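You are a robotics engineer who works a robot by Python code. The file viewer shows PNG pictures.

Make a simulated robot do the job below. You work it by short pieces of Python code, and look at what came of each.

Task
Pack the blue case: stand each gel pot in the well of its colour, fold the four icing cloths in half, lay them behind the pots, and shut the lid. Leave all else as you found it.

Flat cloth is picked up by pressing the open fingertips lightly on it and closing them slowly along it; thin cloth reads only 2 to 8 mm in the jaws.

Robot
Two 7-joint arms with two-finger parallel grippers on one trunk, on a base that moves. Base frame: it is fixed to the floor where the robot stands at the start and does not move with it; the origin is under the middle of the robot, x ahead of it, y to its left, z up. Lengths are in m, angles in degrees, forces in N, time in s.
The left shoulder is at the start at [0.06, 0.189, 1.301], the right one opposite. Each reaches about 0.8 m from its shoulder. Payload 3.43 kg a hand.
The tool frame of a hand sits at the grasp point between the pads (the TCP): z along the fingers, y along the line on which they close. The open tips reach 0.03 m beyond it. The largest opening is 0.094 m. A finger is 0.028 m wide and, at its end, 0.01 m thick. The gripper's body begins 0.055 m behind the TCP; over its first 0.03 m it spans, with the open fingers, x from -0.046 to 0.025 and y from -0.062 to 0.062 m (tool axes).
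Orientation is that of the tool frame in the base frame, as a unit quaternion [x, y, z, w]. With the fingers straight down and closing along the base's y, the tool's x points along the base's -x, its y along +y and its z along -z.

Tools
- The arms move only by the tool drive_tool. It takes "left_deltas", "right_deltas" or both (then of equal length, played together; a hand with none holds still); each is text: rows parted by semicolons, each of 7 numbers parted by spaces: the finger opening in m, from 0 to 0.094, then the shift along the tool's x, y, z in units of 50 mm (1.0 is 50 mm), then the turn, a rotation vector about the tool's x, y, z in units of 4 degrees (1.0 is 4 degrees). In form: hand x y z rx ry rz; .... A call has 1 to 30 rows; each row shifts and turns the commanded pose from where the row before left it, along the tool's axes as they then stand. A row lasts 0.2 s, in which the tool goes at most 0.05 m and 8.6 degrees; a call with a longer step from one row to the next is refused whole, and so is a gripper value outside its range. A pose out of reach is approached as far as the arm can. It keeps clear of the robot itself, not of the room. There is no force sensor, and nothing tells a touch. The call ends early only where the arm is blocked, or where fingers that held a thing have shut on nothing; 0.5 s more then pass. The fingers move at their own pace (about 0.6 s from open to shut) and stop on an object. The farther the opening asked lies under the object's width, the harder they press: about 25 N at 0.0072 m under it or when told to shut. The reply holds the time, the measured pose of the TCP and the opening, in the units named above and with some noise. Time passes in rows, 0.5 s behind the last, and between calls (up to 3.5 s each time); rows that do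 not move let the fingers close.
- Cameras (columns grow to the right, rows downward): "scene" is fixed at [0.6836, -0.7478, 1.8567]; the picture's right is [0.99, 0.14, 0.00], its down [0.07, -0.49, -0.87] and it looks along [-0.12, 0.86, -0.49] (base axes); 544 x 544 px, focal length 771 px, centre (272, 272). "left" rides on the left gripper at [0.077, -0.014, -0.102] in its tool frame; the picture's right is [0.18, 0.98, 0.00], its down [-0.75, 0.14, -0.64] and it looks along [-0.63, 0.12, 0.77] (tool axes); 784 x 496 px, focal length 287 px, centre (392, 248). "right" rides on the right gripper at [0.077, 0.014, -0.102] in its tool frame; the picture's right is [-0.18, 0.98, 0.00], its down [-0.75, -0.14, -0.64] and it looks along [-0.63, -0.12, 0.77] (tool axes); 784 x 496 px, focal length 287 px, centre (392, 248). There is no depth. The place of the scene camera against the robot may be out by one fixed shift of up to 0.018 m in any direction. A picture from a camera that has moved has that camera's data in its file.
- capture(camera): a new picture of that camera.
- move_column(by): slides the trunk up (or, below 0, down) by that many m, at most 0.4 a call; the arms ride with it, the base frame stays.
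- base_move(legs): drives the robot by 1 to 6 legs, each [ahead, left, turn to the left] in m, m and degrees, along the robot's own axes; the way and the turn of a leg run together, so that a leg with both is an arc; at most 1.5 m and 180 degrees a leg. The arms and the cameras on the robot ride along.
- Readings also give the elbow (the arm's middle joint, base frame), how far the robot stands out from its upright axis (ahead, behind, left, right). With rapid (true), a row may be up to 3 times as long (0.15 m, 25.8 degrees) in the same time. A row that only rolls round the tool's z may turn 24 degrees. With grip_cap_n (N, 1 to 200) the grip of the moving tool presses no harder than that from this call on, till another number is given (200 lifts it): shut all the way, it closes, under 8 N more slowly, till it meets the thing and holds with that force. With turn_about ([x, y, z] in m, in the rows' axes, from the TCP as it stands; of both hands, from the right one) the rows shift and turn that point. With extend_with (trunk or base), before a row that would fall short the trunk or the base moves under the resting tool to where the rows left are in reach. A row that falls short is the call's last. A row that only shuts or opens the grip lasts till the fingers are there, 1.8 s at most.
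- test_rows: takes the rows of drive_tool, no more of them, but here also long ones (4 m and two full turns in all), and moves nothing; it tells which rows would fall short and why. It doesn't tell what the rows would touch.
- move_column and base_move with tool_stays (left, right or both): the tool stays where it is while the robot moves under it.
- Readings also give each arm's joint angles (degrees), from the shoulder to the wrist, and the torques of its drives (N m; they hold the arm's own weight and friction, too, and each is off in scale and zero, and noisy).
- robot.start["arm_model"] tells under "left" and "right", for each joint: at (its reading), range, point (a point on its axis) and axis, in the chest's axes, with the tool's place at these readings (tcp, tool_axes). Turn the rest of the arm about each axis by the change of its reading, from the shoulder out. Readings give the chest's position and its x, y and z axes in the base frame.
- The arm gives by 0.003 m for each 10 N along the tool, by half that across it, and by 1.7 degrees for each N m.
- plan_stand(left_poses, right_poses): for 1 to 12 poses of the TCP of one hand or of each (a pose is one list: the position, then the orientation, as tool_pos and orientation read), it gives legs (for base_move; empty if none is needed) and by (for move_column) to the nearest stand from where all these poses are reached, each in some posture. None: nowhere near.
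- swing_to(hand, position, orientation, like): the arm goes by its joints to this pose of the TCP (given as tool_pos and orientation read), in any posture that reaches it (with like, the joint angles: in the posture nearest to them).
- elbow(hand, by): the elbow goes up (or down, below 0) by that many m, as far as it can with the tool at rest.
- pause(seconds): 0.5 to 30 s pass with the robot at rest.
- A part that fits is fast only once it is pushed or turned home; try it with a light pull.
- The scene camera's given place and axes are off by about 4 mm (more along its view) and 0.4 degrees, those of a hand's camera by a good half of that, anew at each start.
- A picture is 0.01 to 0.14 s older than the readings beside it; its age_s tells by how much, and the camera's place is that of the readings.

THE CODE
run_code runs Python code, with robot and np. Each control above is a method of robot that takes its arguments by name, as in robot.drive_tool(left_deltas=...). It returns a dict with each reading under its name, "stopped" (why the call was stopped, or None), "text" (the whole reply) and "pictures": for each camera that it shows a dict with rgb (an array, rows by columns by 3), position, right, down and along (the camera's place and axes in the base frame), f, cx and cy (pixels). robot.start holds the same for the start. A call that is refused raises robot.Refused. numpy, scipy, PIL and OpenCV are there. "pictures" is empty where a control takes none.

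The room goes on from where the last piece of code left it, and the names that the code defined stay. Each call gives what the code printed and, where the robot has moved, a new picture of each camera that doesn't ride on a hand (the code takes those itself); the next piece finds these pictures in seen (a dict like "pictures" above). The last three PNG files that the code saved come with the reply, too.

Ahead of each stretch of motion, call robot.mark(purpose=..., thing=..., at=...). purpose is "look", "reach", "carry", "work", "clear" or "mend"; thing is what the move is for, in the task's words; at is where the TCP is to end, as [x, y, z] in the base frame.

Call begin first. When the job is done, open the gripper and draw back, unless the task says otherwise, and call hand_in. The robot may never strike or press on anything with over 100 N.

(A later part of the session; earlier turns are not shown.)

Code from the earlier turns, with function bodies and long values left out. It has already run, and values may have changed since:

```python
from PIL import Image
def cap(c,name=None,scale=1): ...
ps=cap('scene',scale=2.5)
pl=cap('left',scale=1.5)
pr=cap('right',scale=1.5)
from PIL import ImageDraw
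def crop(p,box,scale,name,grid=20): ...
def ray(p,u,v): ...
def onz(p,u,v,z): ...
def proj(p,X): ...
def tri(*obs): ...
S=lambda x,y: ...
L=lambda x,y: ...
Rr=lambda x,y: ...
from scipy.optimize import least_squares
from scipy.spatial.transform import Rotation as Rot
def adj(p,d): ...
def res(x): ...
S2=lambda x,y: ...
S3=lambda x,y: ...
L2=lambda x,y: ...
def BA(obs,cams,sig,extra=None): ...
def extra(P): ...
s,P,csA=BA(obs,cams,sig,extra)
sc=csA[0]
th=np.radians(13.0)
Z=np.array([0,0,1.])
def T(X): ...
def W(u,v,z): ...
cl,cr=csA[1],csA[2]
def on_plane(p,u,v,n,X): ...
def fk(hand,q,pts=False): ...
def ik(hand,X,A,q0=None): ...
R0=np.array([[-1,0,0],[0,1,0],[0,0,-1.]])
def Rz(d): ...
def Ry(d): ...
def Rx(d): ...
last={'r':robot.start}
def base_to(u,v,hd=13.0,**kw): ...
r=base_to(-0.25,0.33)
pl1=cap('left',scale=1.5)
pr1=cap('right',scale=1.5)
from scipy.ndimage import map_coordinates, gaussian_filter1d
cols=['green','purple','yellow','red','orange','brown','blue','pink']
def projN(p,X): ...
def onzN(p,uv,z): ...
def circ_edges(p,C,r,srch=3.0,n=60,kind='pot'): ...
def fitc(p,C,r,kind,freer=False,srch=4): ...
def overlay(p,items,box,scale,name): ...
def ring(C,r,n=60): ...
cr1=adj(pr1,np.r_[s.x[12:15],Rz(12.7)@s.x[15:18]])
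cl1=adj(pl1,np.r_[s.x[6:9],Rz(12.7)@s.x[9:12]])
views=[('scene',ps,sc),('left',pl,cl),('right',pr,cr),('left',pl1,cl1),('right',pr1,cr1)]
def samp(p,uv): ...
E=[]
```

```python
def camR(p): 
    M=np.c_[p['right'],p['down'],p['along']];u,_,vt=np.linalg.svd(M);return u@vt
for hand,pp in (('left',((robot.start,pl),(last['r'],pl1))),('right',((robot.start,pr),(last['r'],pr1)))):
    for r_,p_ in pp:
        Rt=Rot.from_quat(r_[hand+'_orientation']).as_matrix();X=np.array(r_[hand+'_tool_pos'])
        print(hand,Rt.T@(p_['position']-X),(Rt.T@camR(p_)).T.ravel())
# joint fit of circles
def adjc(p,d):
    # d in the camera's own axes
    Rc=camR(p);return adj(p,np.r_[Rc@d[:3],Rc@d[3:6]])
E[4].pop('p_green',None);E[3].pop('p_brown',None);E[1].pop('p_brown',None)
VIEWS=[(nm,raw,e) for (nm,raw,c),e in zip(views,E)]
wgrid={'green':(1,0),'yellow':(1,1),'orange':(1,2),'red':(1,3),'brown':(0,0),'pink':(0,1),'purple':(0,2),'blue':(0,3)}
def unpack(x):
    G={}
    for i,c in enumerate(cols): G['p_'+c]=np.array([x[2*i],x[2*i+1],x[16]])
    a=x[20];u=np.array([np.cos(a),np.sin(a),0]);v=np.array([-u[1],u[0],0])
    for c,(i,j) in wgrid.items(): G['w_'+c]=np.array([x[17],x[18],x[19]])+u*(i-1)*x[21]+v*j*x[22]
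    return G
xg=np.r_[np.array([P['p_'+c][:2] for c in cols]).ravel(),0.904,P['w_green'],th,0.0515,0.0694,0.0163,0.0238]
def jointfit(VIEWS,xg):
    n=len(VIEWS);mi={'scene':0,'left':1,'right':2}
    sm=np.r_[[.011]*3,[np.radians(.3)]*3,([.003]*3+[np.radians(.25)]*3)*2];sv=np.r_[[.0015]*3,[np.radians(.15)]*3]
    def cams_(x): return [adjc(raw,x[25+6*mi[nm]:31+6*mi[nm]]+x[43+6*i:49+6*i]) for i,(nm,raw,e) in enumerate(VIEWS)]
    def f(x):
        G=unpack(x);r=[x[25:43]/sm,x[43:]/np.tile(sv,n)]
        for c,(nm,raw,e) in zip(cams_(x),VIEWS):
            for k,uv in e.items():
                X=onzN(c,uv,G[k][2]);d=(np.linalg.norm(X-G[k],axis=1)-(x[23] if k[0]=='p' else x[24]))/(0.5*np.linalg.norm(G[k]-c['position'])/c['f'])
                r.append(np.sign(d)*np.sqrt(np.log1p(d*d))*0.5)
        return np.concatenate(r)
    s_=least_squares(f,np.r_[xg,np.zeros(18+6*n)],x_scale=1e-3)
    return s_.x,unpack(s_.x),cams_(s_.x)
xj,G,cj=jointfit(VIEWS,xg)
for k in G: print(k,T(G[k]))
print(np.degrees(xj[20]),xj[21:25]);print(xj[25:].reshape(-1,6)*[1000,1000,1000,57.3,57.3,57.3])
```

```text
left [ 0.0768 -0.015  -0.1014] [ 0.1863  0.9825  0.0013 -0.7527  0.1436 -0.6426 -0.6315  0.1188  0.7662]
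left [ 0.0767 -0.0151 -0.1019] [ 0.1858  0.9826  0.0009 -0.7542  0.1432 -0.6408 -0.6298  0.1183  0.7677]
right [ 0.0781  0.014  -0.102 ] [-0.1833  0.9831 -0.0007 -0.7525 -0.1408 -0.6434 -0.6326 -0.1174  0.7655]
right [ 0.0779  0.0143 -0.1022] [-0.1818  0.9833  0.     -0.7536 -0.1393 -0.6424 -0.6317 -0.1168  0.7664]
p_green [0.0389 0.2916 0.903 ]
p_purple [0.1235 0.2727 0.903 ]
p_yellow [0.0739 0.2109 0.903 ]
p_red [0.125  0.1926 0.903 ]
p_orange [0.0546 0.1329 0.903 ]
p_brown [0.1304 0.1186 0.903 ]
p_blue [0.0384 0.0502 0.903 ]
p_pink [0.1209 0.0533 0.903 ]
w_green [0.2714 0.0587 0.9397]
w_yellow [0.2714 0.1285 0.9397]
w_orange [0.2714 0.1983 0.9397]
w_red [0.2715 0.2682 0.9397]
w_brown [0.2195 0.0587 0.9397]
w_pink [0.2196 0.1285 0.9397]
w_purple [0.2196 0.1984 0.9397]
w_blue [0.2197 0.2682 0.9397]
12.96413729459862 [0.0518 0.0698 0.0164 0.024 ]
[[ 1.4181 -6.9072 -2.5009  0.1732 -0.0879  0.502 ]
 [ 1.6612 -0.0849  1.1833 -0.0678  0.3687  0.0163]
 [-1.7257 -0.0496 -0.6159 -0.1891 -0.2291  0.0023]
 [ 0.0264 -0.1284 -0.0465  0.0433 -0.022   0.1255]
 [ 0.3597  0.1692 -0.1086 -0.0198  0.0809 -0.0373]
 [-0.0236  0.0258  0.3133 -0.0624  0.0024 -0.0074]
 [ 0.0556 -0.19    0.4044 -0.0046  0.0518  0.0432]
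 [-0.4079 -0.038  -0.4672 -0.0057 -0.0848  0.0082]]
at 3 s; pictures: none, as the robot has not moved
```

```python
from scipy.spatial.transform import Slerp
RT=Rz(13.0)@R0
cmd={}
def sync(hands=('left','right')):
    r=last['r']
    for h in hands:
        g=cmd[h][2] if h in cmd else 0.094
        cmd[h]=[np.array(r[h+'_tool_pos']),Rot.from_quat(r[h+'_orientation']).as_matrix(),g]
sync()
def rows_from(hand,poses):
    X,R,_=cmd[hand];out=[]
    for X1,R1,g in poses:
        d=R.T@(X1-X)/0.05;w=np.degrees(Rot.from_matrix(R.T@R1).as_rotvec())/4
        out.append('%.4f %.4f %.4f %.4f %.4f %.4f %.4f'%(g,*d,*w));X,R=X1,R1
    return ';'.join(out)
def dense(pts,blend):
    # polyline with rounded corners; returns points and waypoint parameter
    out=[(pts[0],0.)];n=len(pts)
    for i in range(1,n):
        if i<n-1:
            a,b=pts[i-1]-pts[i],pts[i+1]-pts[i];la,lb=np.linalg.norm(a)+1e-9,np.linalg.norm(b)+1e-9
            bl=blend[i-1] if np.ndim(blend) else blend
            ra,rb=min(bl,la*(.5 if i>1 else .9))/la,min(bl,lb*(.5 if i<n-2 else .9))/lb
            A,B=pts[i]+a*ra,pts[i]+b*rb;p0,s0=out[-1]
            for t in np.linspace(0,1,21)[1:]: out.append((p0+(A-p0)*t,s0+(i-ra-s0)*t))
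            for t in np.linspace(0,1,21)[1:]: out.append(((1-t)**2*A+2*t*(1-t)*pts[i]+t*t*B,(1-t)**2*(i-ra)+2*t*(1-t)*i+t*t*(i+rb)))
        else:
            p0,s0=out[-1]
            for t in np.linspace(0,1,21)[1:]: out.append((p0+(pts[i]-p0)*t,s0+(i-s0)*t))
    return np.array([o[0] for o in out]),np.array([o[1] for o in out])
def plan(way,vmax=0.045,acc=0.02,blend=0.03,wmax=7.5,start=None,accend=None):
    # way: {hand:[(X,R,g),...]} same number of waypoints per hand
    D={}
    for h,w in way.items():
        w=[tuple((start or cmd)[h])]+list(w)
        pts,s_=dense([np.array(a[0],float) for a in w],blend)
        s_=np.clip(s_,0,len(w)-1)
        Rs=Slerp(np.arange(len(w)),Rot.from_matrix([a[1] for a in w]))(s_)
        D[h]=(pts,Rs,np.interp(s_,np.arange(len(w)),[a[2] for a in w]))
    ds=np.max([np.maximum(np.linalg.norm(np.diff(p,axis=0),axis=1),np.degrees((R[:-1].inv()*R[1:]).magnitude())*vmax/wmax) for p,R,g in D.values()],axis=0)+1e-7
    Lc=np.r_[0,np.cumsum(ds)];Ltot=Lc[-1];ae=accend or acc
    for n in range(1,200):
        st=np.minimum(np.minimum(vmax,acc*(np.arange(n)+.8)),ae*(n-np.arange(n)-.3))
        if st.sum()>=Ltot:break
    sl=np.cumsum(st)*Ltot/st.sum();idx=np.clip(np.interp(sl,Lc,np.arange(len(Lc))),0,len(Lc)-1);out={}
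    for h,(p,R,g) in D.items():
        ii=np.arange(len(Lc));Rs=Slerp(ii,R)(idx).as_matrix()
        out[h]=[(np.array([np.interp(i,ii,p[:,k]) for k in range(3)]),Rs[j],float(np.interp(i,ii,g))) for j,i in enumerate(idx)]
    return out
def play(poses,test=False,quiet=False,**kw):
    n=len(next(iter(poses.values())))
    if test:
        r=robot.test_rows(**{h+'_deltas':rows_from(h,p[:30]) for h,p in poses.items()});print(n,r['text']);return r
    for i in range(0,n,30):
        r=robot.drive_tool(**{h+'_deltas':rows_from(h,p[i:i+30]) for h,p in poses.items()},**kw);last['r']=r
        for h,p in poses.items(): cmd[h]=list(p[i:i+30][-1])
        if r['stopped']:
            print('STOPPED',r['stopped']);print(r['text']);sync(list(poses));raise RuntimeError('stopped')
    for h in poses:
        X=np.array(r[h+'_tool_pos']);R=Rot.from_quat(r[h+'_orientation']).as_matrix()
        if not quiet: print(h,'n',n,'t',r['time_s'],'at',T(X),'err mm',np.round((T(X)-T(cmd[h][0]))*1000,1),'deg',np.round(np.degrees(Rz(-13)@Rot.from_matrix(R@cmd[h][1].T).as_rotvec()),2),'gap',r[h+'_finger_gap'])
    return r
def mark(purpose,thing,X): robot.mark(purpose=purpose,thing=thing,at=[round(float(a),4) for a in X])
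tgt=G['p_green']+Z*0.06
pz=plan({'right':[(tgt+Z*0.06,RT,0.056),(tgt,RT,0.052)]},blend=0.06)
play(pz,test=True)
mark('reach','green gel pot',G['p_green']+Z*0.012)
r=play(pz)
pr2=cap('right',scale=1.6)
```

```text
9 every row is in reach
right n 9 t 6.1 at [0.038  0.2911 0.9633] err mm [-0.9 -0.5  0.3] deg [ 0.11 -0.01 -0.03] gap 0.052
at 6 s; pictures: scene, right.png
```

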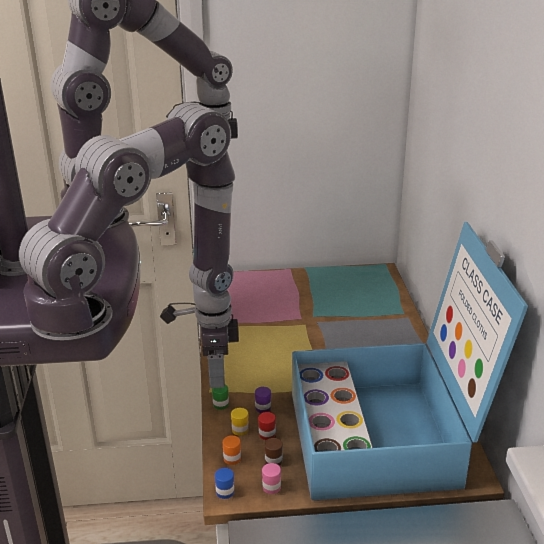

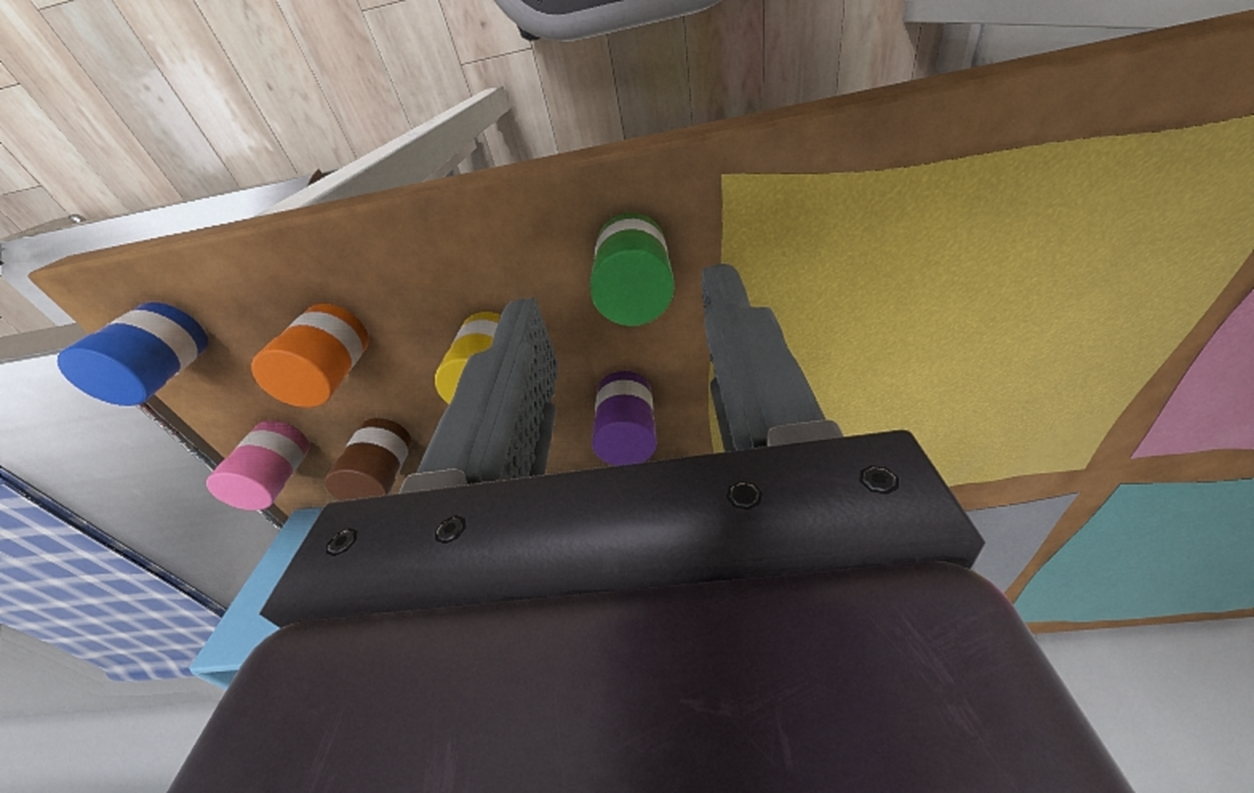

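```python
def addview(hand,raw,keys,show=None,srch=8,minn=36):
    i={'left':1,'right':2}[hand];c=adjc(raw,xj[25+6*i:31+6*i]);e={}
    for k in keys:
        uv=proj(c,G[k])
        if not(10<uv[0]<774 and 10<uv[1]<300): continue
        f=fitc(c,G[k],xj[23] if k[0]=='p' else xj[24],'pot' if k[0]=='p' else 'well',True,srch=srch)
        if f and len(f[2])>=minn: e[k]=f[2];print(k,np.round((T(f[0])-T(G[k]))[:2]*1000,2),round(f[1]*1000,2),len(f[2]))
    return c,e
c2,e2=addview('right',pr2,['p_green','p_purple','p_orange','p_blue','p_pink'])
VIEWS.append(('right',pr2,e2))
xj,G,cj=jointfit(VIEWS,xj[:25])
for k in G: print(k,T(G[k]))
print(np.degrees(xj[20]),xj[21:25]);print(xj[25:].reshape(-1,6)*[1000,1000,1000,57.3,57.3,57.3])
c2=cj[-1]
X=np.array(r['right_tool_pos']);R=Rot.from_quat(r['right_orientation']).as_matrix()
tips=[X+R@np.array([a,b,0.03]) for a in(-.014,.014) for b in(-.036,-.026,.026,.036)]
overlay(pr2,[(v,(0,255,255)) for v in e2.values()]+[(projN(c2,tips),(255,0,0)),(projN(c2,ring(G['p_green']-Z*.045,.0163)),(255,255,0))],(280,110,510,310),5.5,'a.png')
```

```text
p_green [ 2.75 -1.97] 16.19 55
p_purple [ 2.3  -2.46] 16.35 54
p_orange [ 2.28 -2.14] 16.28 58
p_blue [ 2.21 -2.41] 16.38 59
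p_green [0.0399 0.2915 0.9028]
p_purple [0.1245 0.2723 0.9028]
p_yellow [0.0748 0.2106 0.9028]
p_red [0.1259 0.1923 0.9028]
p_orange [0.0554 0.1326 0.9028]
p_brown [0.1313 0.1182 0.9028]
p_blue [0.0392 0.0498 0.9028]
p_pink [0.1217 0.0529 0.9028]
w_green [0.2722 0.0581 0.9395]
w_yellow [0.2724 0.128  0.9395]
w_orange [0.2725 0.1978 0.9395]
w_red [0.2726 0.2677 0.9395]
w_brown [0.2204 0.0582 0.9395]
w_pink [0.2205 0.1281 0.9395]
w_purple [0.2206 0.1979 0.9395]
w_blue [0.2207 0.2678 0.9395]
12.91162184706795 [0.0519 0.0699 0.0164 0.024 ]
[[ 1.4533 -6.7009 -3.4945  0.1755 -0.055   0.524 ]
 [ 1.5509  0.4898  1.6111 -0.0802  0.3417  0.048 ]
 [-1.3271 -0.4309 -0.9204 -0.2137 -0.2126  0.0269]
 [ 0.027  -0.1246 -0.065   0.0439 -0.0137  0.131 ]
 [ 0.4249  0.1866 -0.1417 -0.01    0.0715 -0.0235]
 [-0.2686  0.4513  0.7203 -0.0712 -0.0607  0.0196]
 [-0.0372 -0.0643  0.5445 -0.0189  0.0515  0.0408]
 [-0.8844  0.4577  0.1368 -0.0557 -0.1143  0.0116]
 [ 0.8223 -1.0163 -1.0871  0.05    0.0984 -0.0215]]
at 6 s; pictures: a.png
```

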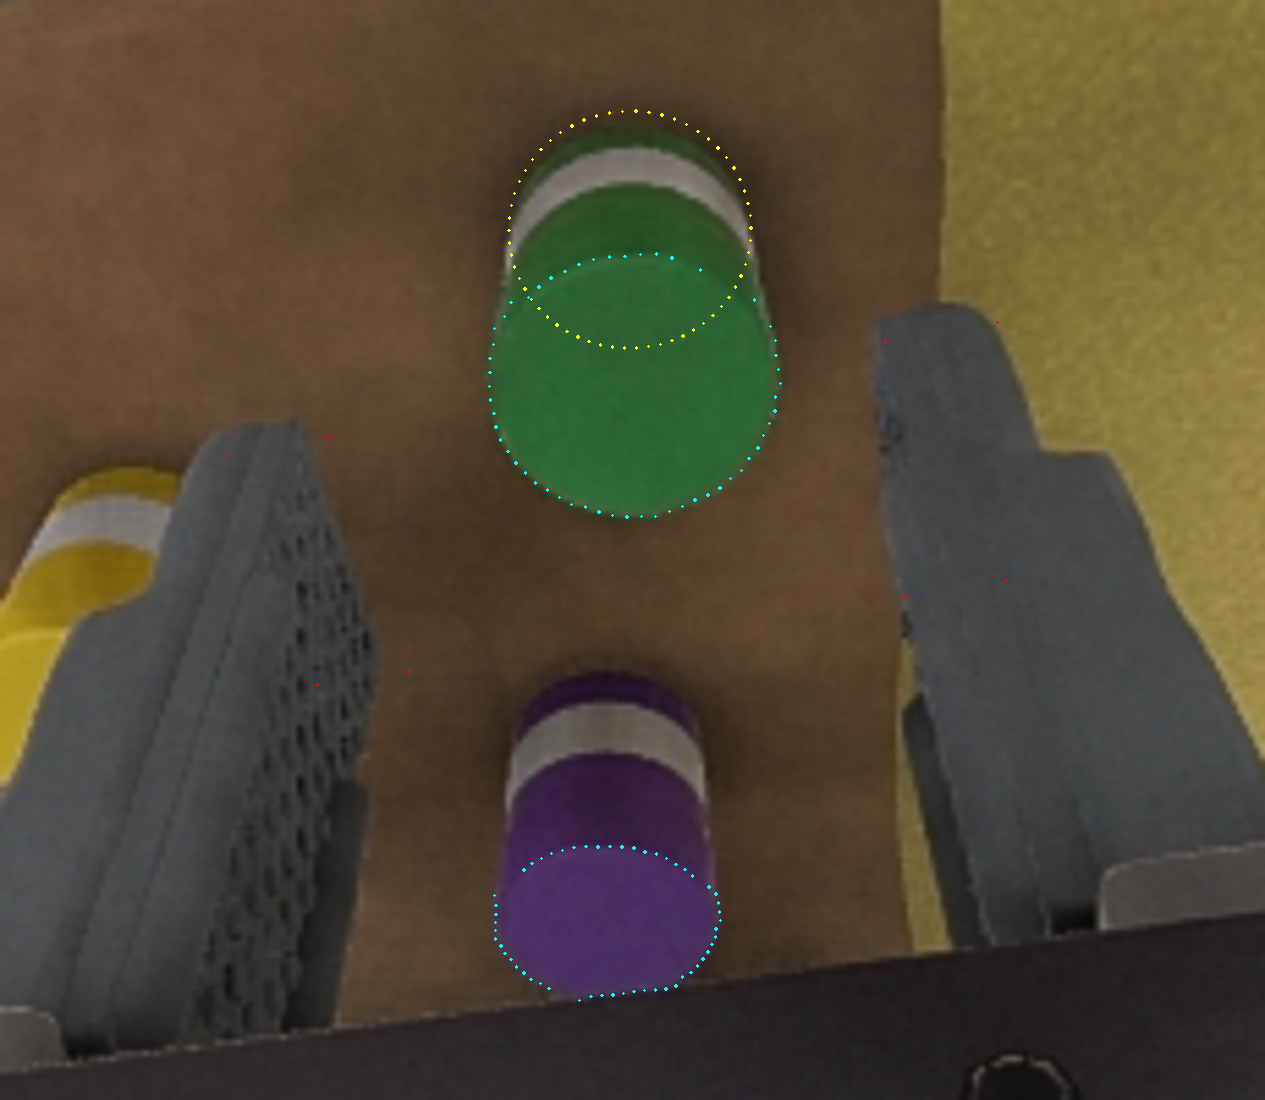

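```python
MOUNT={'right':(np.array([0.078,0.01415,-0.1021]),camR({'right':np.array([-0.1825,0.9832,-0.0003]),'down':np.array([-0.753,-0.140,-0.6429]),'along':np.array([-0.6321,-0.1171,0.766])})),
       'left':(np.array([0.0768,-0.015,-0.1017]),camR({'right':np.array([0.186,0.9825,0.001]),'down':np.array([-0.7535,0.1434,-0.6417]),'along':np.array([-0.6306,0.1185,0.767])}))}
def toolcam(hand,raw,d=None):
    t,R=MOUNT[hand];c=dict(raw);c.update(position=t,right=R[:,0],down=R[:,1],along=R[:,2])
    return c if d is None else adjc(c,d)
crop(pr2,(300,150,480,250),7,'a.png',10)
crop(pr1,(260,145,540,260),4.5,'b.png',10)
crop(pl1,(240,135,540,260),4.2,'c.png',10)
```

```text
at 6 s; pictures: a.png, b.png, c.png
```

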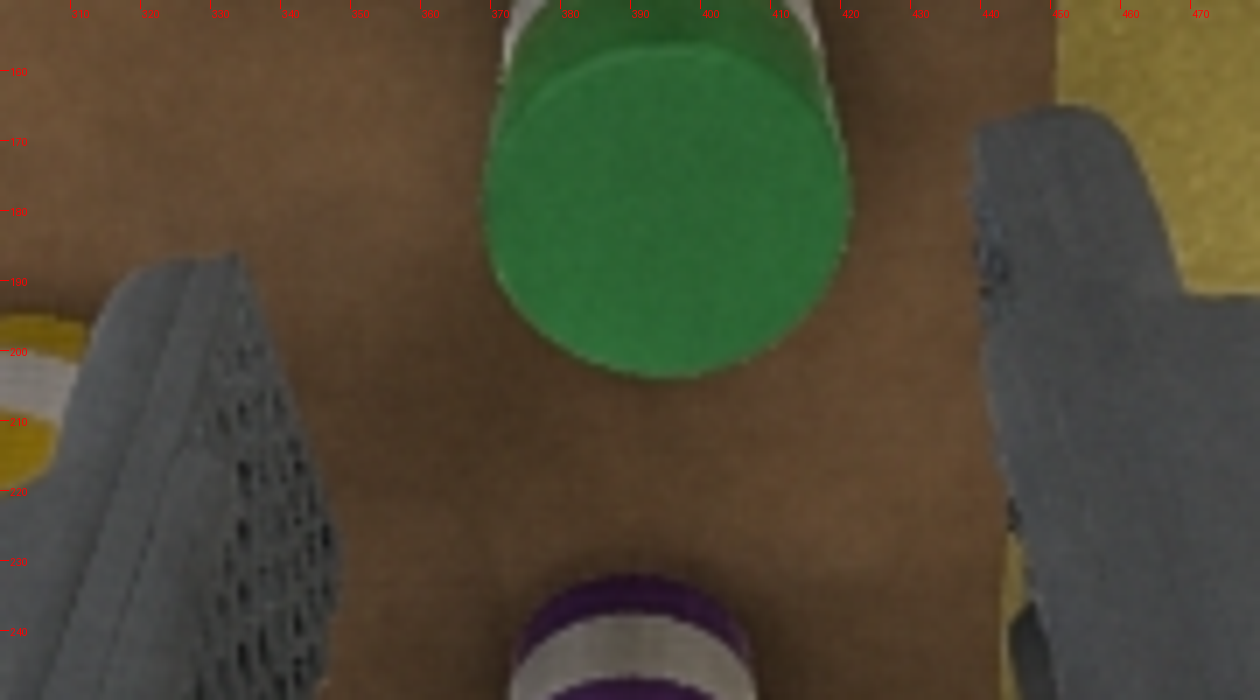

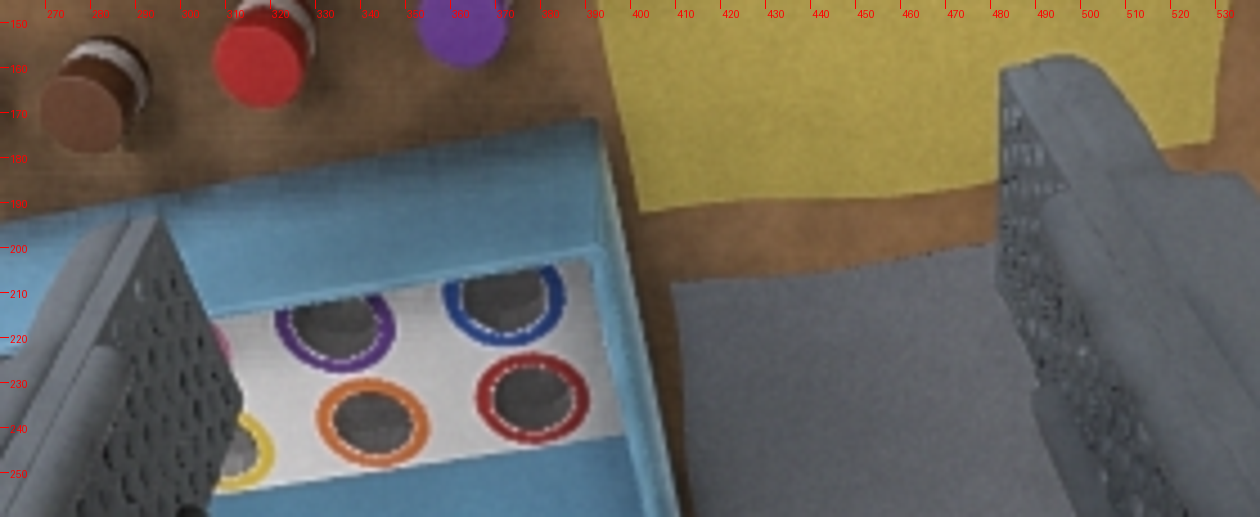

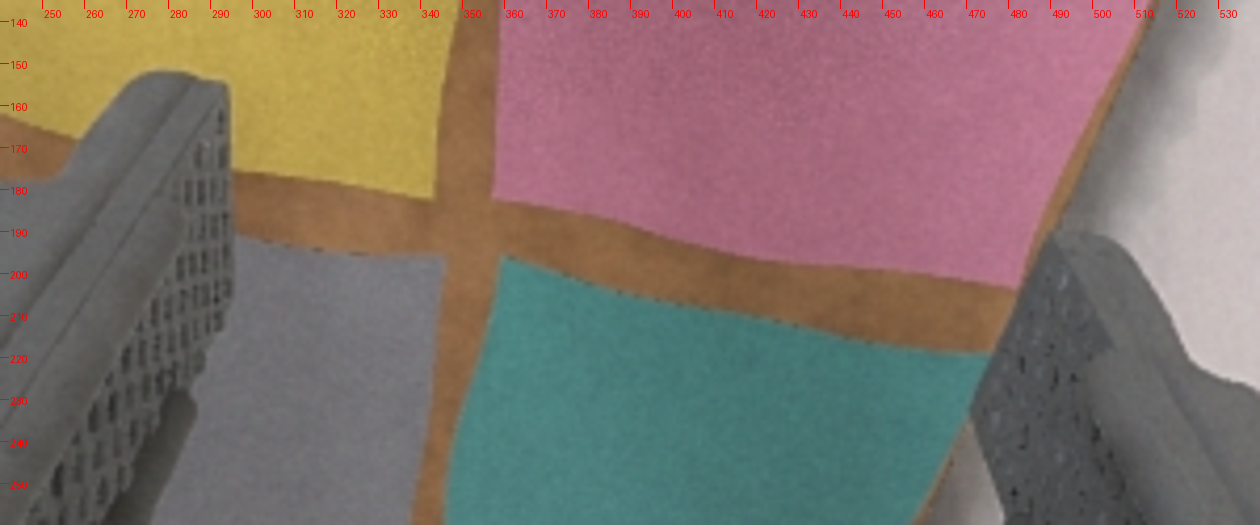

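```python
dR=xj[37:43].copy();dL=xj[31:37].copy()
tc=toolcam('right',pr2,dR)
for z in (0.03,0.033):
  print(z,[onz(tc,300+x/7,150+y/7,z)[:2] for x,y in((237,253),(342,550),(972,130))])
  print(z,[onz(tc,260+x/4.5,145+y/4.5,z)[:2] for x,y in((160,215),(244,412),(1001,70),(996,287))])
tl=toolcam('left',pl1,dL)
for z in (0.03,0.033): print('L',z,[onz(tl,240+x/4.2,135+y/4.2,z)[:2] for x,y in((229,82),(235,298),(1052,231),(969,410))])
X=np.array(r['right_tool_pos']);R=Rot.from_quat(r['right_orientation']).as_matrix()
print('pot in tool',onzN(tc,e2['p_green'],X[2]-G['p_green'][2]).mean(0))
def fit_tool(tc,uv,r,x0):
    def f(x):
        X=onzN(tc,uv,x[2]);return (np.linalg.norm(X[:,:2]-x[:2],axis=1)-r)*1000
    s_=least_squares(f,x0,loss='cauchy',f_scale=.3);return s_.x
print(fit_tool(tc,e2['p_green'],0.0163,[0,0,.06]))
```

```text
0.03 [array([ 0.0152, -0.0296]), array([-0.0121, -0.0296]), array([0.0149, 0.0239])]
0.03 [array([ 0.0152, -0.0504]), array([-0.014 , -0.0511]), array([0.0151, 0.0448]), array([-0.0125,  0.0447])]
0.033 [array([ 0.0138, -0.0306]), array([-0.0142, -0.0306]), array([0.0135, 0.0242])]
0.033 [array([ 0.0138, -0.0518]), array([-0.0161, -0.0526]), array([0.0137, 0.0456]), array([-0.0146,  0.0454])]
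L 0.03 [array([ 0.0155, -0.0474]), array([-0.0129, -0.0473]), array([0.0152, 0.05  ]), array([-0.0124,  0.05  ])]
L 0.033 [array([ 0.0141, -0.0481]), array([-0.0149, -0.0481]), array([0.0138, 0.0515]), array([-0.0144,  0.0514])]
pot in tool [-0.0042 -0.002   0.0605]
[-0.0039 -0.0011  0.0616]
at 6 s; pictures: none, as the robot has not moved
```

```python
FC=np.array([0.001,-0.0029])
def grip(hand,g,n=1,**kw):
    return play({hand:[(cmd[hand][0],cmd[hand][1],g)]*n},**kw)
pt=fit_tool(tc,e2['p_green'],0.0163,[0,0,.06])
X0,R0_,_=cmd['right']
Xg=X0+R0_@np.array([pt[0]-FC[0],pt[1]-FC[1],pt[2]-0.03+0.015])
print(T(Xg))
mark('reach','green gel pot',Xg)
pz=plan({'right':[(Xg+Z*0.018,RT,0.052),(Xg,RT,0.05)]},acc=0.015,blend=0.015)
pz['right']+=[(Xg,RT,0.023)]
r=play(pz)
OFF=Xg-G['p_green'];print('off',T(Xg)-T(G['p_green']))
pr3=cap('right','a.png',scale=1.6)
```

```text
[0.0437 0.2934 0.9164]
right n 4 t 7.6 at [0.0432 0.2925 0.9169] err mm [-0.5 -0.9  0.5] deg [ 0.03  0.23 -0.03] gap 0.0316
off [0.0038 0.0019 0.0136]
at 8 s; pictures: scene, a.png
```

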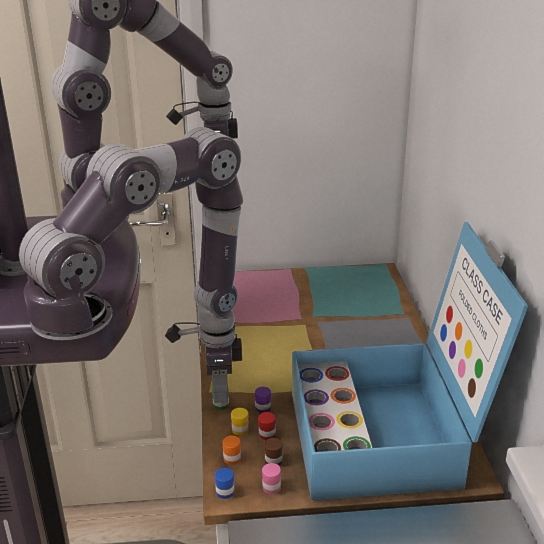

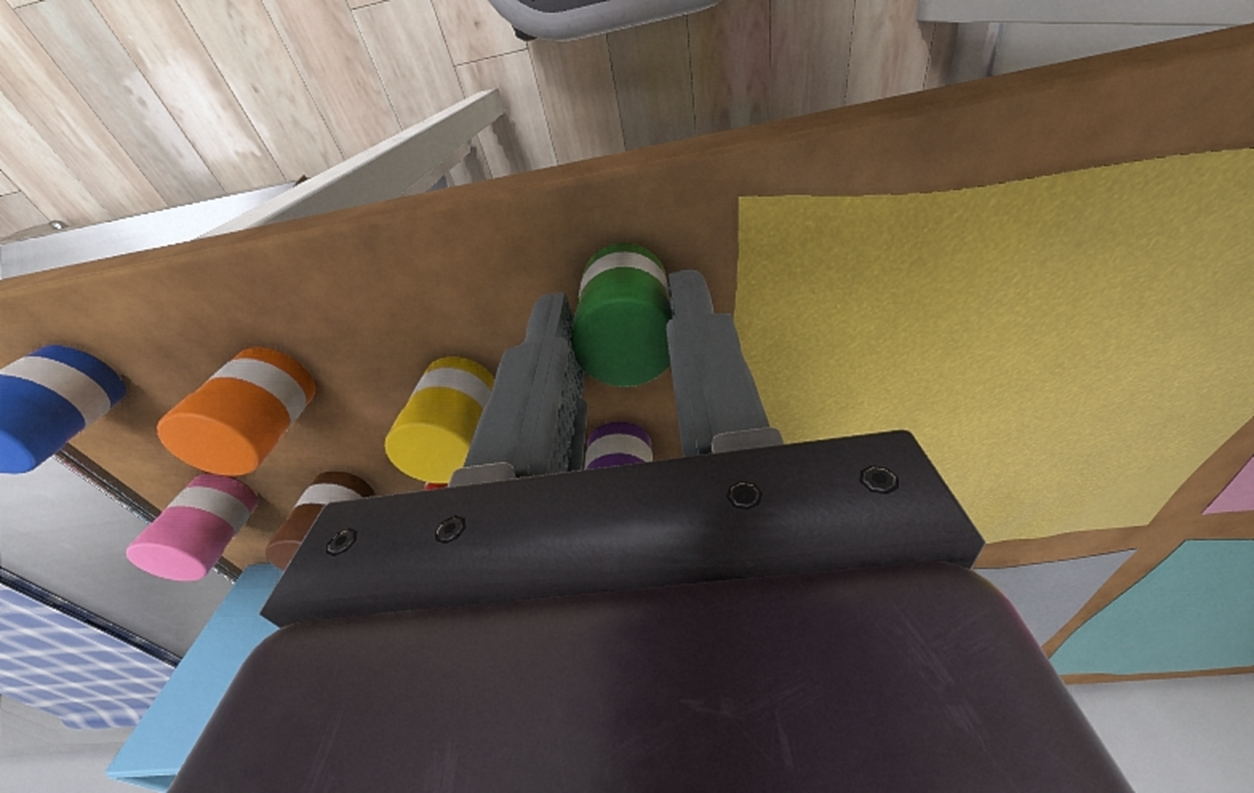

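```python
def carry_pot(c,off,hover=1.009):
    X0,_,g=cmd['right'];Xw=G['w_'+c]+off;Xw[2]=hover
    A=X0.copy();A[2]=1.05;B=Xw.copy();B[2]=1.05
    mark('carry',c+' gel pot',[Xw[0],Xw[1],0.976])
    pz=plan({'right':[(A,RT,g),(B,RT,g),(Xw,RT,g)]},blend=[0.075,0.035],acc=0.02,accend=0.014)
    return pz
pz=carry_pot('green',OFF)
print(np.array([T(a[0]) for a in pz['right']]))
r=play(pz)
pr4=cap('right','a.png',scale=1.6)
crop(pr4,(280,110,510,310),5.5,'b.png',10)
```

```text
[[0.0437 0.2934 0.9317]
 [0.0437 0.2934 0.9662]
 [0.0473 0.2899 1.0087]
 [0.0663 0.2708 1.0409]
 [0.0957 0.2413 1.05  ]
 [0.126  0.2108 1.05  ]
 [0.1564 0.1802 1.05  ]
 [0.1868 0.1497 1.05  ]
 [0.2171 0.1192 1.05  ]
 [0.2475 0.0887 1.05  ]
 [0.271  0.0652 1.0396]
 [0.276  0.0601 1.0184]
 [0.2761 0.06   1.009 ]]
right n 13 t 10.6 at [0.276  0.058  1.0093] err mm [-0.1 -2.   0.3] deg [ 0.21 -0.14  0.1 ] gap 0.0316
at 11 s; pictures: scene, a.png, b.png
```

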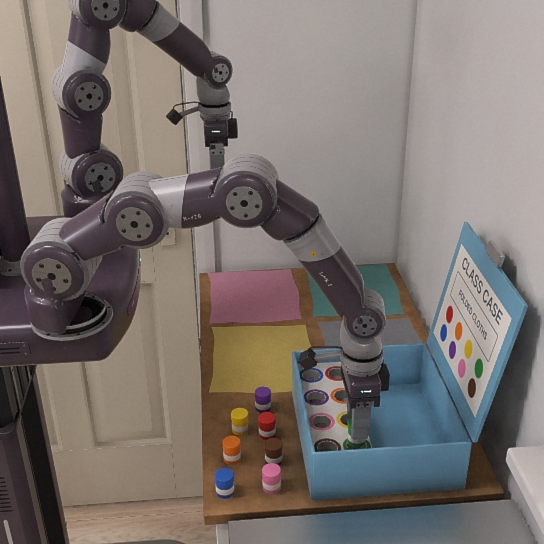

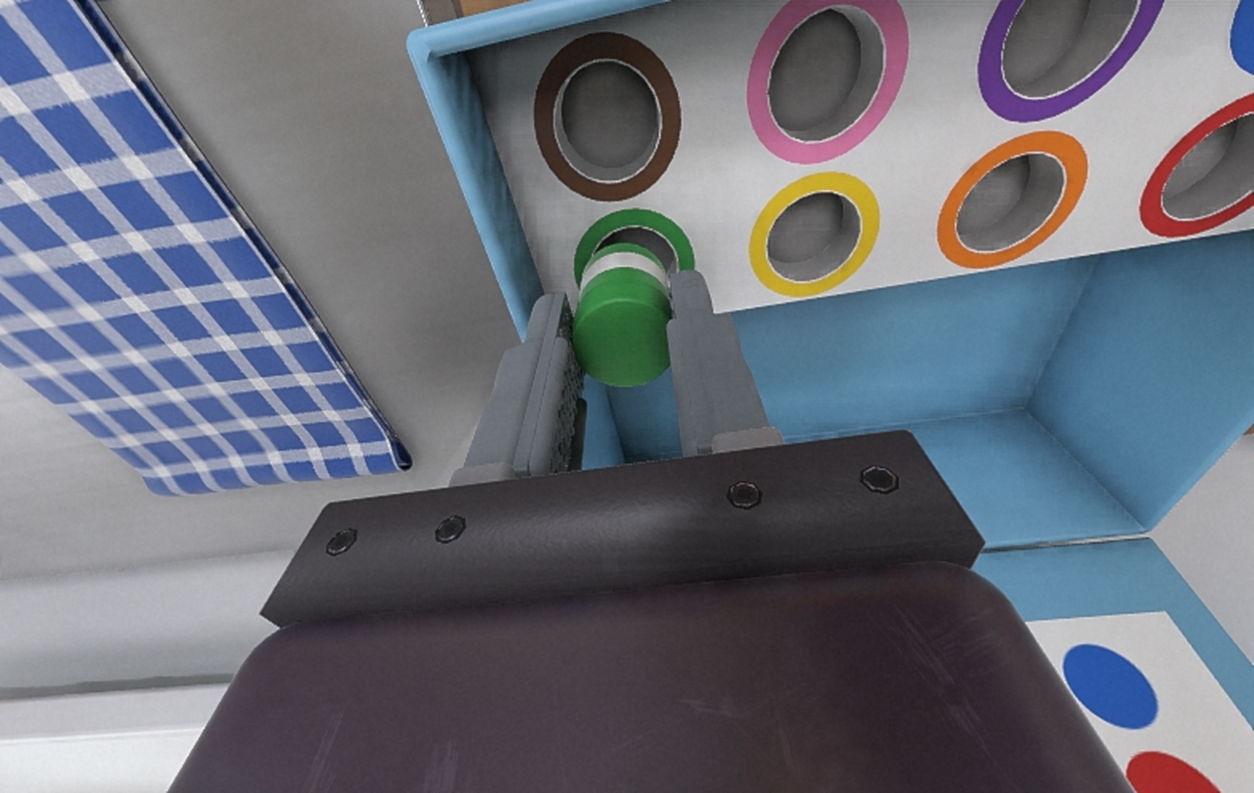

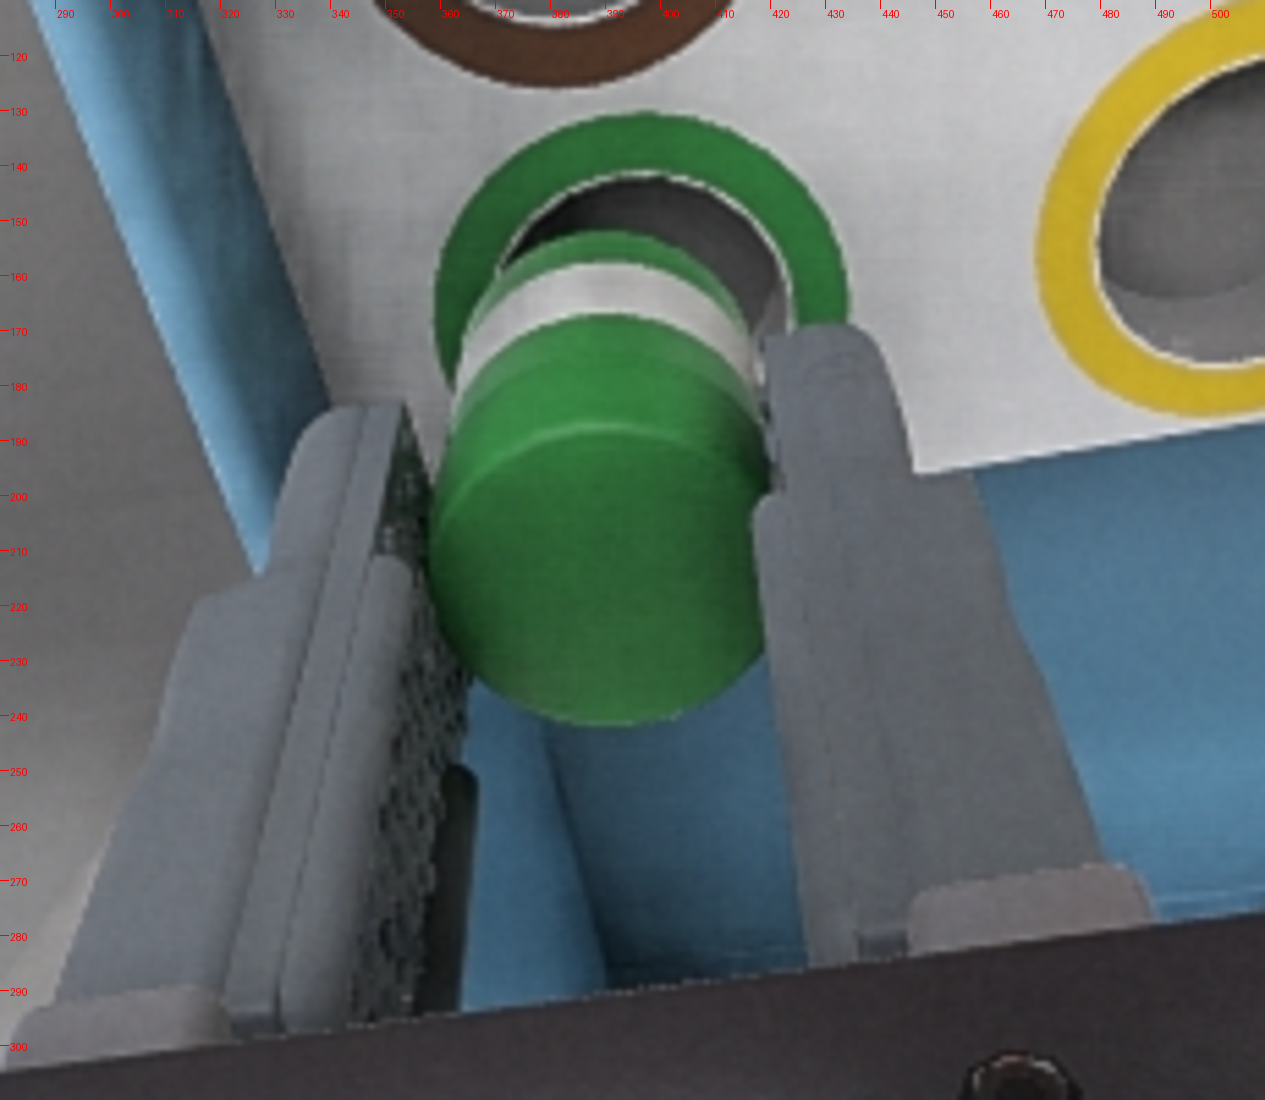

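```python
c4,e4=addview('right',pr4,['w_'+c for c in cols],srch=10,minn=20)
c3,e3=addview('right',pr3,['p_orange','p_yellow','p_pink'],srch=10,minn=30)
VIEWS+= [('right',pr4,e4),('right',pr3,e3)]
xj,G,cj=jointfit(VIEWS,xj[:25])
for k in G: print(k,T(G[k]))
print(np.degrees(xj[20]),xj[21:25]);print(xj[25:].reshape(-1,6)*[1000,1000,1000,57.3,57.3,57.3])
c4=cj[-2]
f=fitc(tc if False else toolcam('right',pr4,dR),np.array([0.001,-0.003,0.015]),0.0164,'pot',False,srch=4)
print(f[0],f[1],len(f[2]))
tc4=toolcam('right',pr4,dR)
print(fit_tool(tc4,f[2],0.0164,f[0]))
overlay(pr4,[(v,(0,255,255)) for v in e4.values()]+[(f[2],(255,0,0))]+[(projN(c4,ring(G['w_'+c]-Z*d,r_)),cc) for c in cols for d,r_,cc in((0,.0172,(255,0,255)),(.018,.0172,(255,255,0)))],(320,0,620,250),4.3,'a.png')
```

```text
w_green [3.35 0.76] 24.0 33
w_yellow [3.53 0.09] 24.03 60
w_red [ 3.66 -1.26] 24.07 35
w_orange [ 3.63 -0.62] 24.04 60
w_brown [3.87 0.86] 24.04 37
w_pink [3.97 0.05] 24.07 41
p_orange [ 0.91 -1.14] 16.41 58
p_yellow [ 0.76 -0.85] 16.36 44
p_green [0.041  0.2921 0.9019]
p_purple [0.1257 0.273  0.9019]
p_yellow [0.076  0.2111 0.9019]
p_red [0.1272 0.1928 0.9019]
p_orange [0.0566 0.1329 0.9019]
p_brown [0.1326 0.1185 0.9019]
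p_blue [0.0404 0.05   0.9019]
p_pink [0.1231 0.0532 0.9019]
w_green [0.274  0.0586 0.9386]
w_yellow [0.274  0.1286 0.9386]
w_orange [0.2741 0.1985 0.9386]
w_red [0.2742 0.2684 0.9386]
w_brown [0.222  0.0587 0.9386]
w_pink [0.2221 0.1286 0.9386]
w_purple [0.2222 0.1985 0.9386]
w_blue [0.2223 0.2685 0.9386]
12.936421181626388 [0.0519 0.0699 0.0164 0.0242]
[[ 3.156  -8.0267 -5.8101  0.1371 -0.0704  0.5116]
 [ 2.042   0.7653  2.0297 -0.103   0.382   0.0148]
 [-1.1003 -0.3951 -0.9449 -0.1601 -0.135   0.0074]
 [ 0.0587 -0.1493 -0.108   0.0343 -0.0176  0.1279]
 [ 0.1742  0.1707  0.0407 -0.0126  0.0639 -0.0226]
 [-0.4567  0.9113  1.2475 -0.1226 -0.1189  0.0227]
 [ 0.3363  0.0206  0.4667 -0.0245  0.0736  0.0279]
 [-0.7816  1.0101  0.2492 -0.1149 -0.1061  0.0238]
 [ 1.1138 -0.731  -0.3381  0.0384  0.1115 -0.0255]
 [-1.0073 -1.0487 -1.885   0.0829  0.0286 -0.0537]
 [ 0.8585 -0.24    0.4907  0.0586  0.0363  0.0353]]
[ 0.0017 -0.0026  0.015 ] 0.01639341324984809 42
[ 0.0008 -0.0028  0.0164]
at 11 s; pictures: a.png
```

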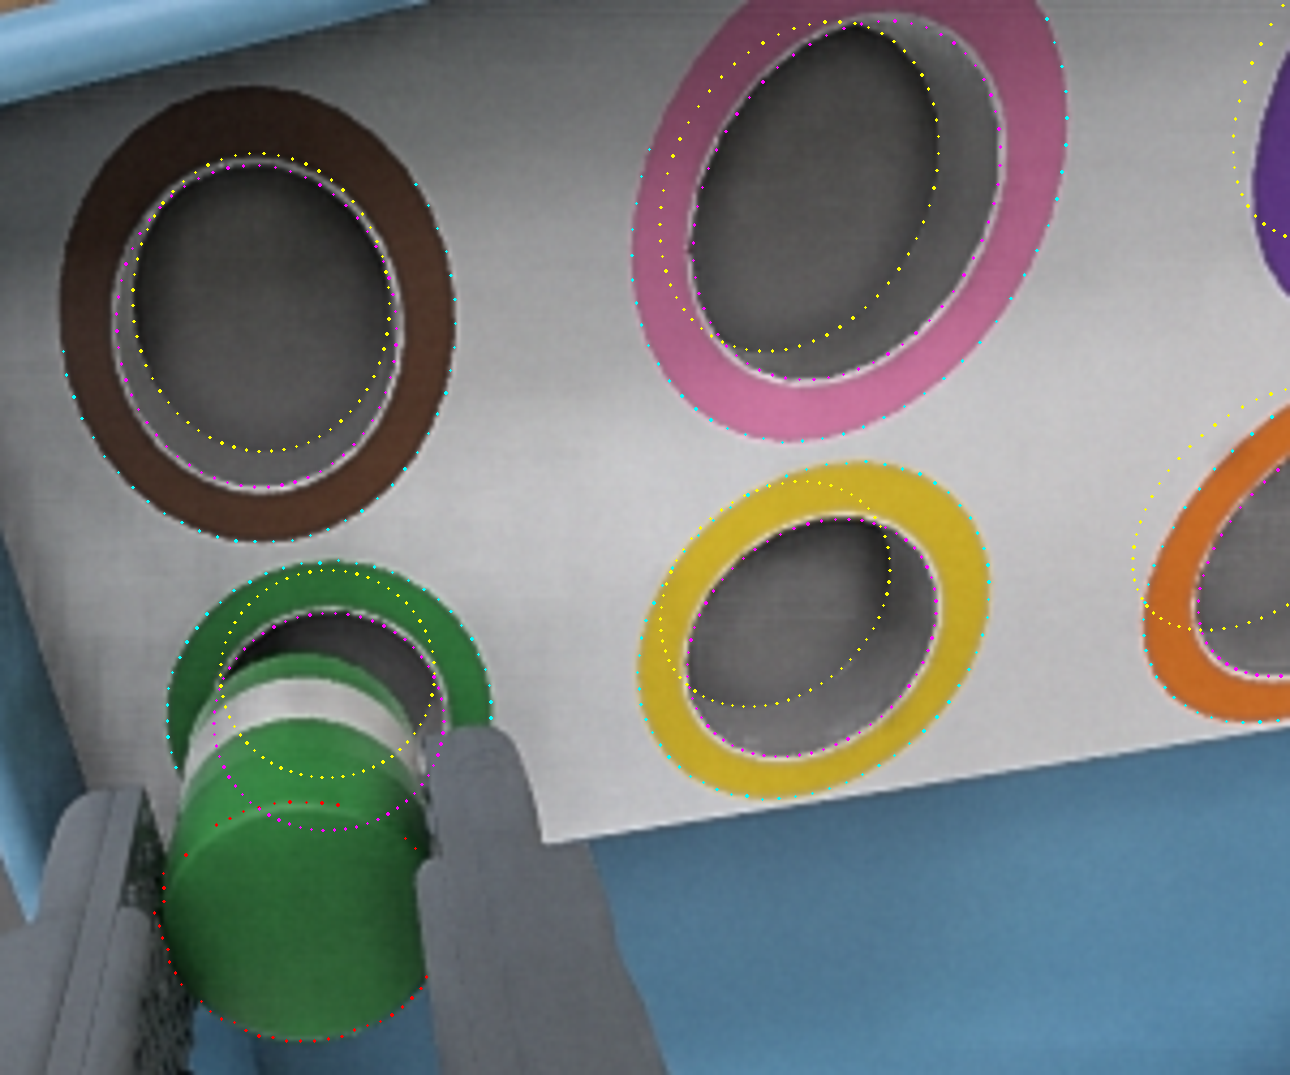

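```python
RW,RP=xj[24],0.0164
def cam_from_wells(raw,keys=None,verbose=False):
    c=adjc(raw,dR);c['position']=c['position']+WOFF[0];e={}
    for it,sr in enumerate((8,3)):
        e={}
        for k in ['w_'+a for a in cols]:
            uv=proj(c,G[k])
            if not(0<uv[0]<784 and 0<uv[1]<300): continue
            ed=circ_edges(c,G[k],RW,sr,n=90,kind='well')
            if len(ed)>=12: e[k]=ed
        c0=c
        def f(d):
            cc=adjc(c0,d);r_=[d[:3]/0.005,d[3:]/0.005]
            for k,uv in e.items():
                r_.append((np.linalg.norm(onzN(cc,uv,G[k][2])-G[k],axis=1)-RW)/0.0002)
            return np.concatenate(r_)
        s_=least_squares(f,np.zeros(6),loss='cauchy',x_scale=1e-3);c=adjc(c0,s_.x)
    if verbose: print({k:len(v) for k,v in e.items()},'med res mm',np.median(np.abs(s_.fun[6:]))*.2)
    return c,e
WOFF=[np.zeros(3)]
def pot_in_hand(raw):
    t=toolcam('right',raw,dR)
    f=fitc(t,np.array([0.0012,-0.0028,0.016]),RP,'pot',False,srch=4)
    if f is None: return None,None
    return fit_tool(t,f[2],RP,f[0]),f[2]
def well_offset(raw,col,PH=0.039,save=None):
    c,e=cam_from_wells(raw,verbose=True);t=toolcam('right',raw,dR)
    Rwt=camR(c)@camR(t).T;twt=c['position']-Rwt@t['position']   # tool -> world(G)
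    pt,pe=pot_in_hand(raw)
    bot=Rwt@(pt+[0,0,PH])+twt
    d=G['w_'+col]-bot
    print('pot top in tool',pt,len(pe),'tilt',np.round(np.degrees(Rz(-13)@Rwt[:,2])[:2],2),'well-bottom (u,v,z) mm',np.round(Rz(-13)@d*1000,2))
    if save:
        overlay(raw,[(v,(0,255,255)) for v in e.values()]+[(projN(t,ring(pt,RP)),(255,0,0)),(projN(t,ring(pt+[0,0,PH],0.016)),(255,255,0)),(projN(c,ring(G['w_'+col],.0172)),(255,0,255))],(320,100,470,260),6,save)
    return d,pt
d,pt=well_offset(pr4,'green',save='a.png')
```

```text
{'w_green': 52, 'w_purple': 52, 'w_yellow': 90, 'w_red': 54, 'w_orange': 90, 'w_brown': 55, 'w_pink': 62} med res mm 0.07741027941504317
pot top in tool [ 0.0006 -0.0028  0.0165] 42 tilt [-0.31  0.18] well-bottom (u,v,z) mm [  1.25   3.41 -15.9 ]
at 11 s; pictures: a.png
```

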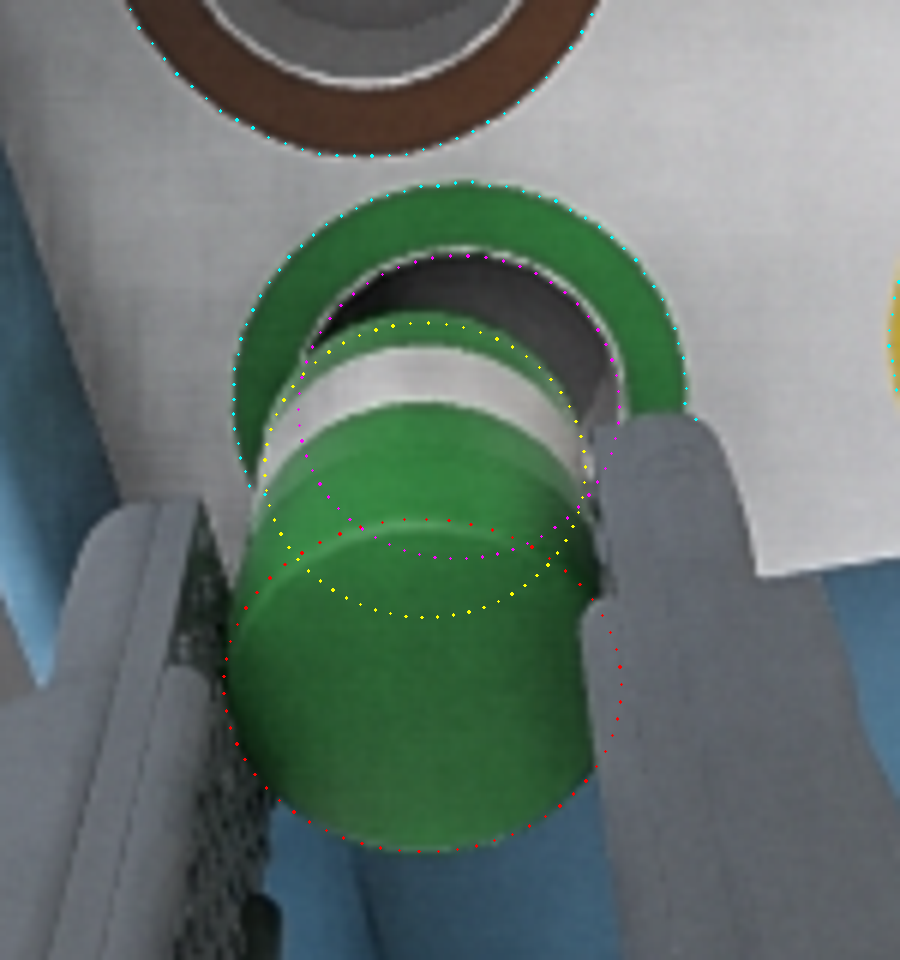

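```python
c3=cj[-1]
it=[(projN(c3,ring(G['p_'+c]-Z*d,r_,90)),cc) for c in cols for d,r_,cc in((0,.0164,(255,0,255)),(.042,.016,(255,255,0)))]
overlay(pr3,it,(90,200,320,310),5.5,'a.png')
it=[(projN(c3,ring(G['p_'+c]-Z*d,r_,90)),cc) for c in cols for d,r_,cc in((0,.0164,(255,0,255)),(.042,.016,(255,255,0)))]
overlay(pr3,it,(330,130,450,260),7,'b.png')
it=[(projN(cj[0],ring(G['p_'+c]-Z*d,r_,40)),cc) for c in cols for d,r_,cc in((0,.0164,(255,0,255)),(.042,.016,(255,255,0)))]
overlay(ps,it,(205,430,295,510),10,'c.png')
```

```text
at 11 s; pictures: a.png, b.png, c.png
```

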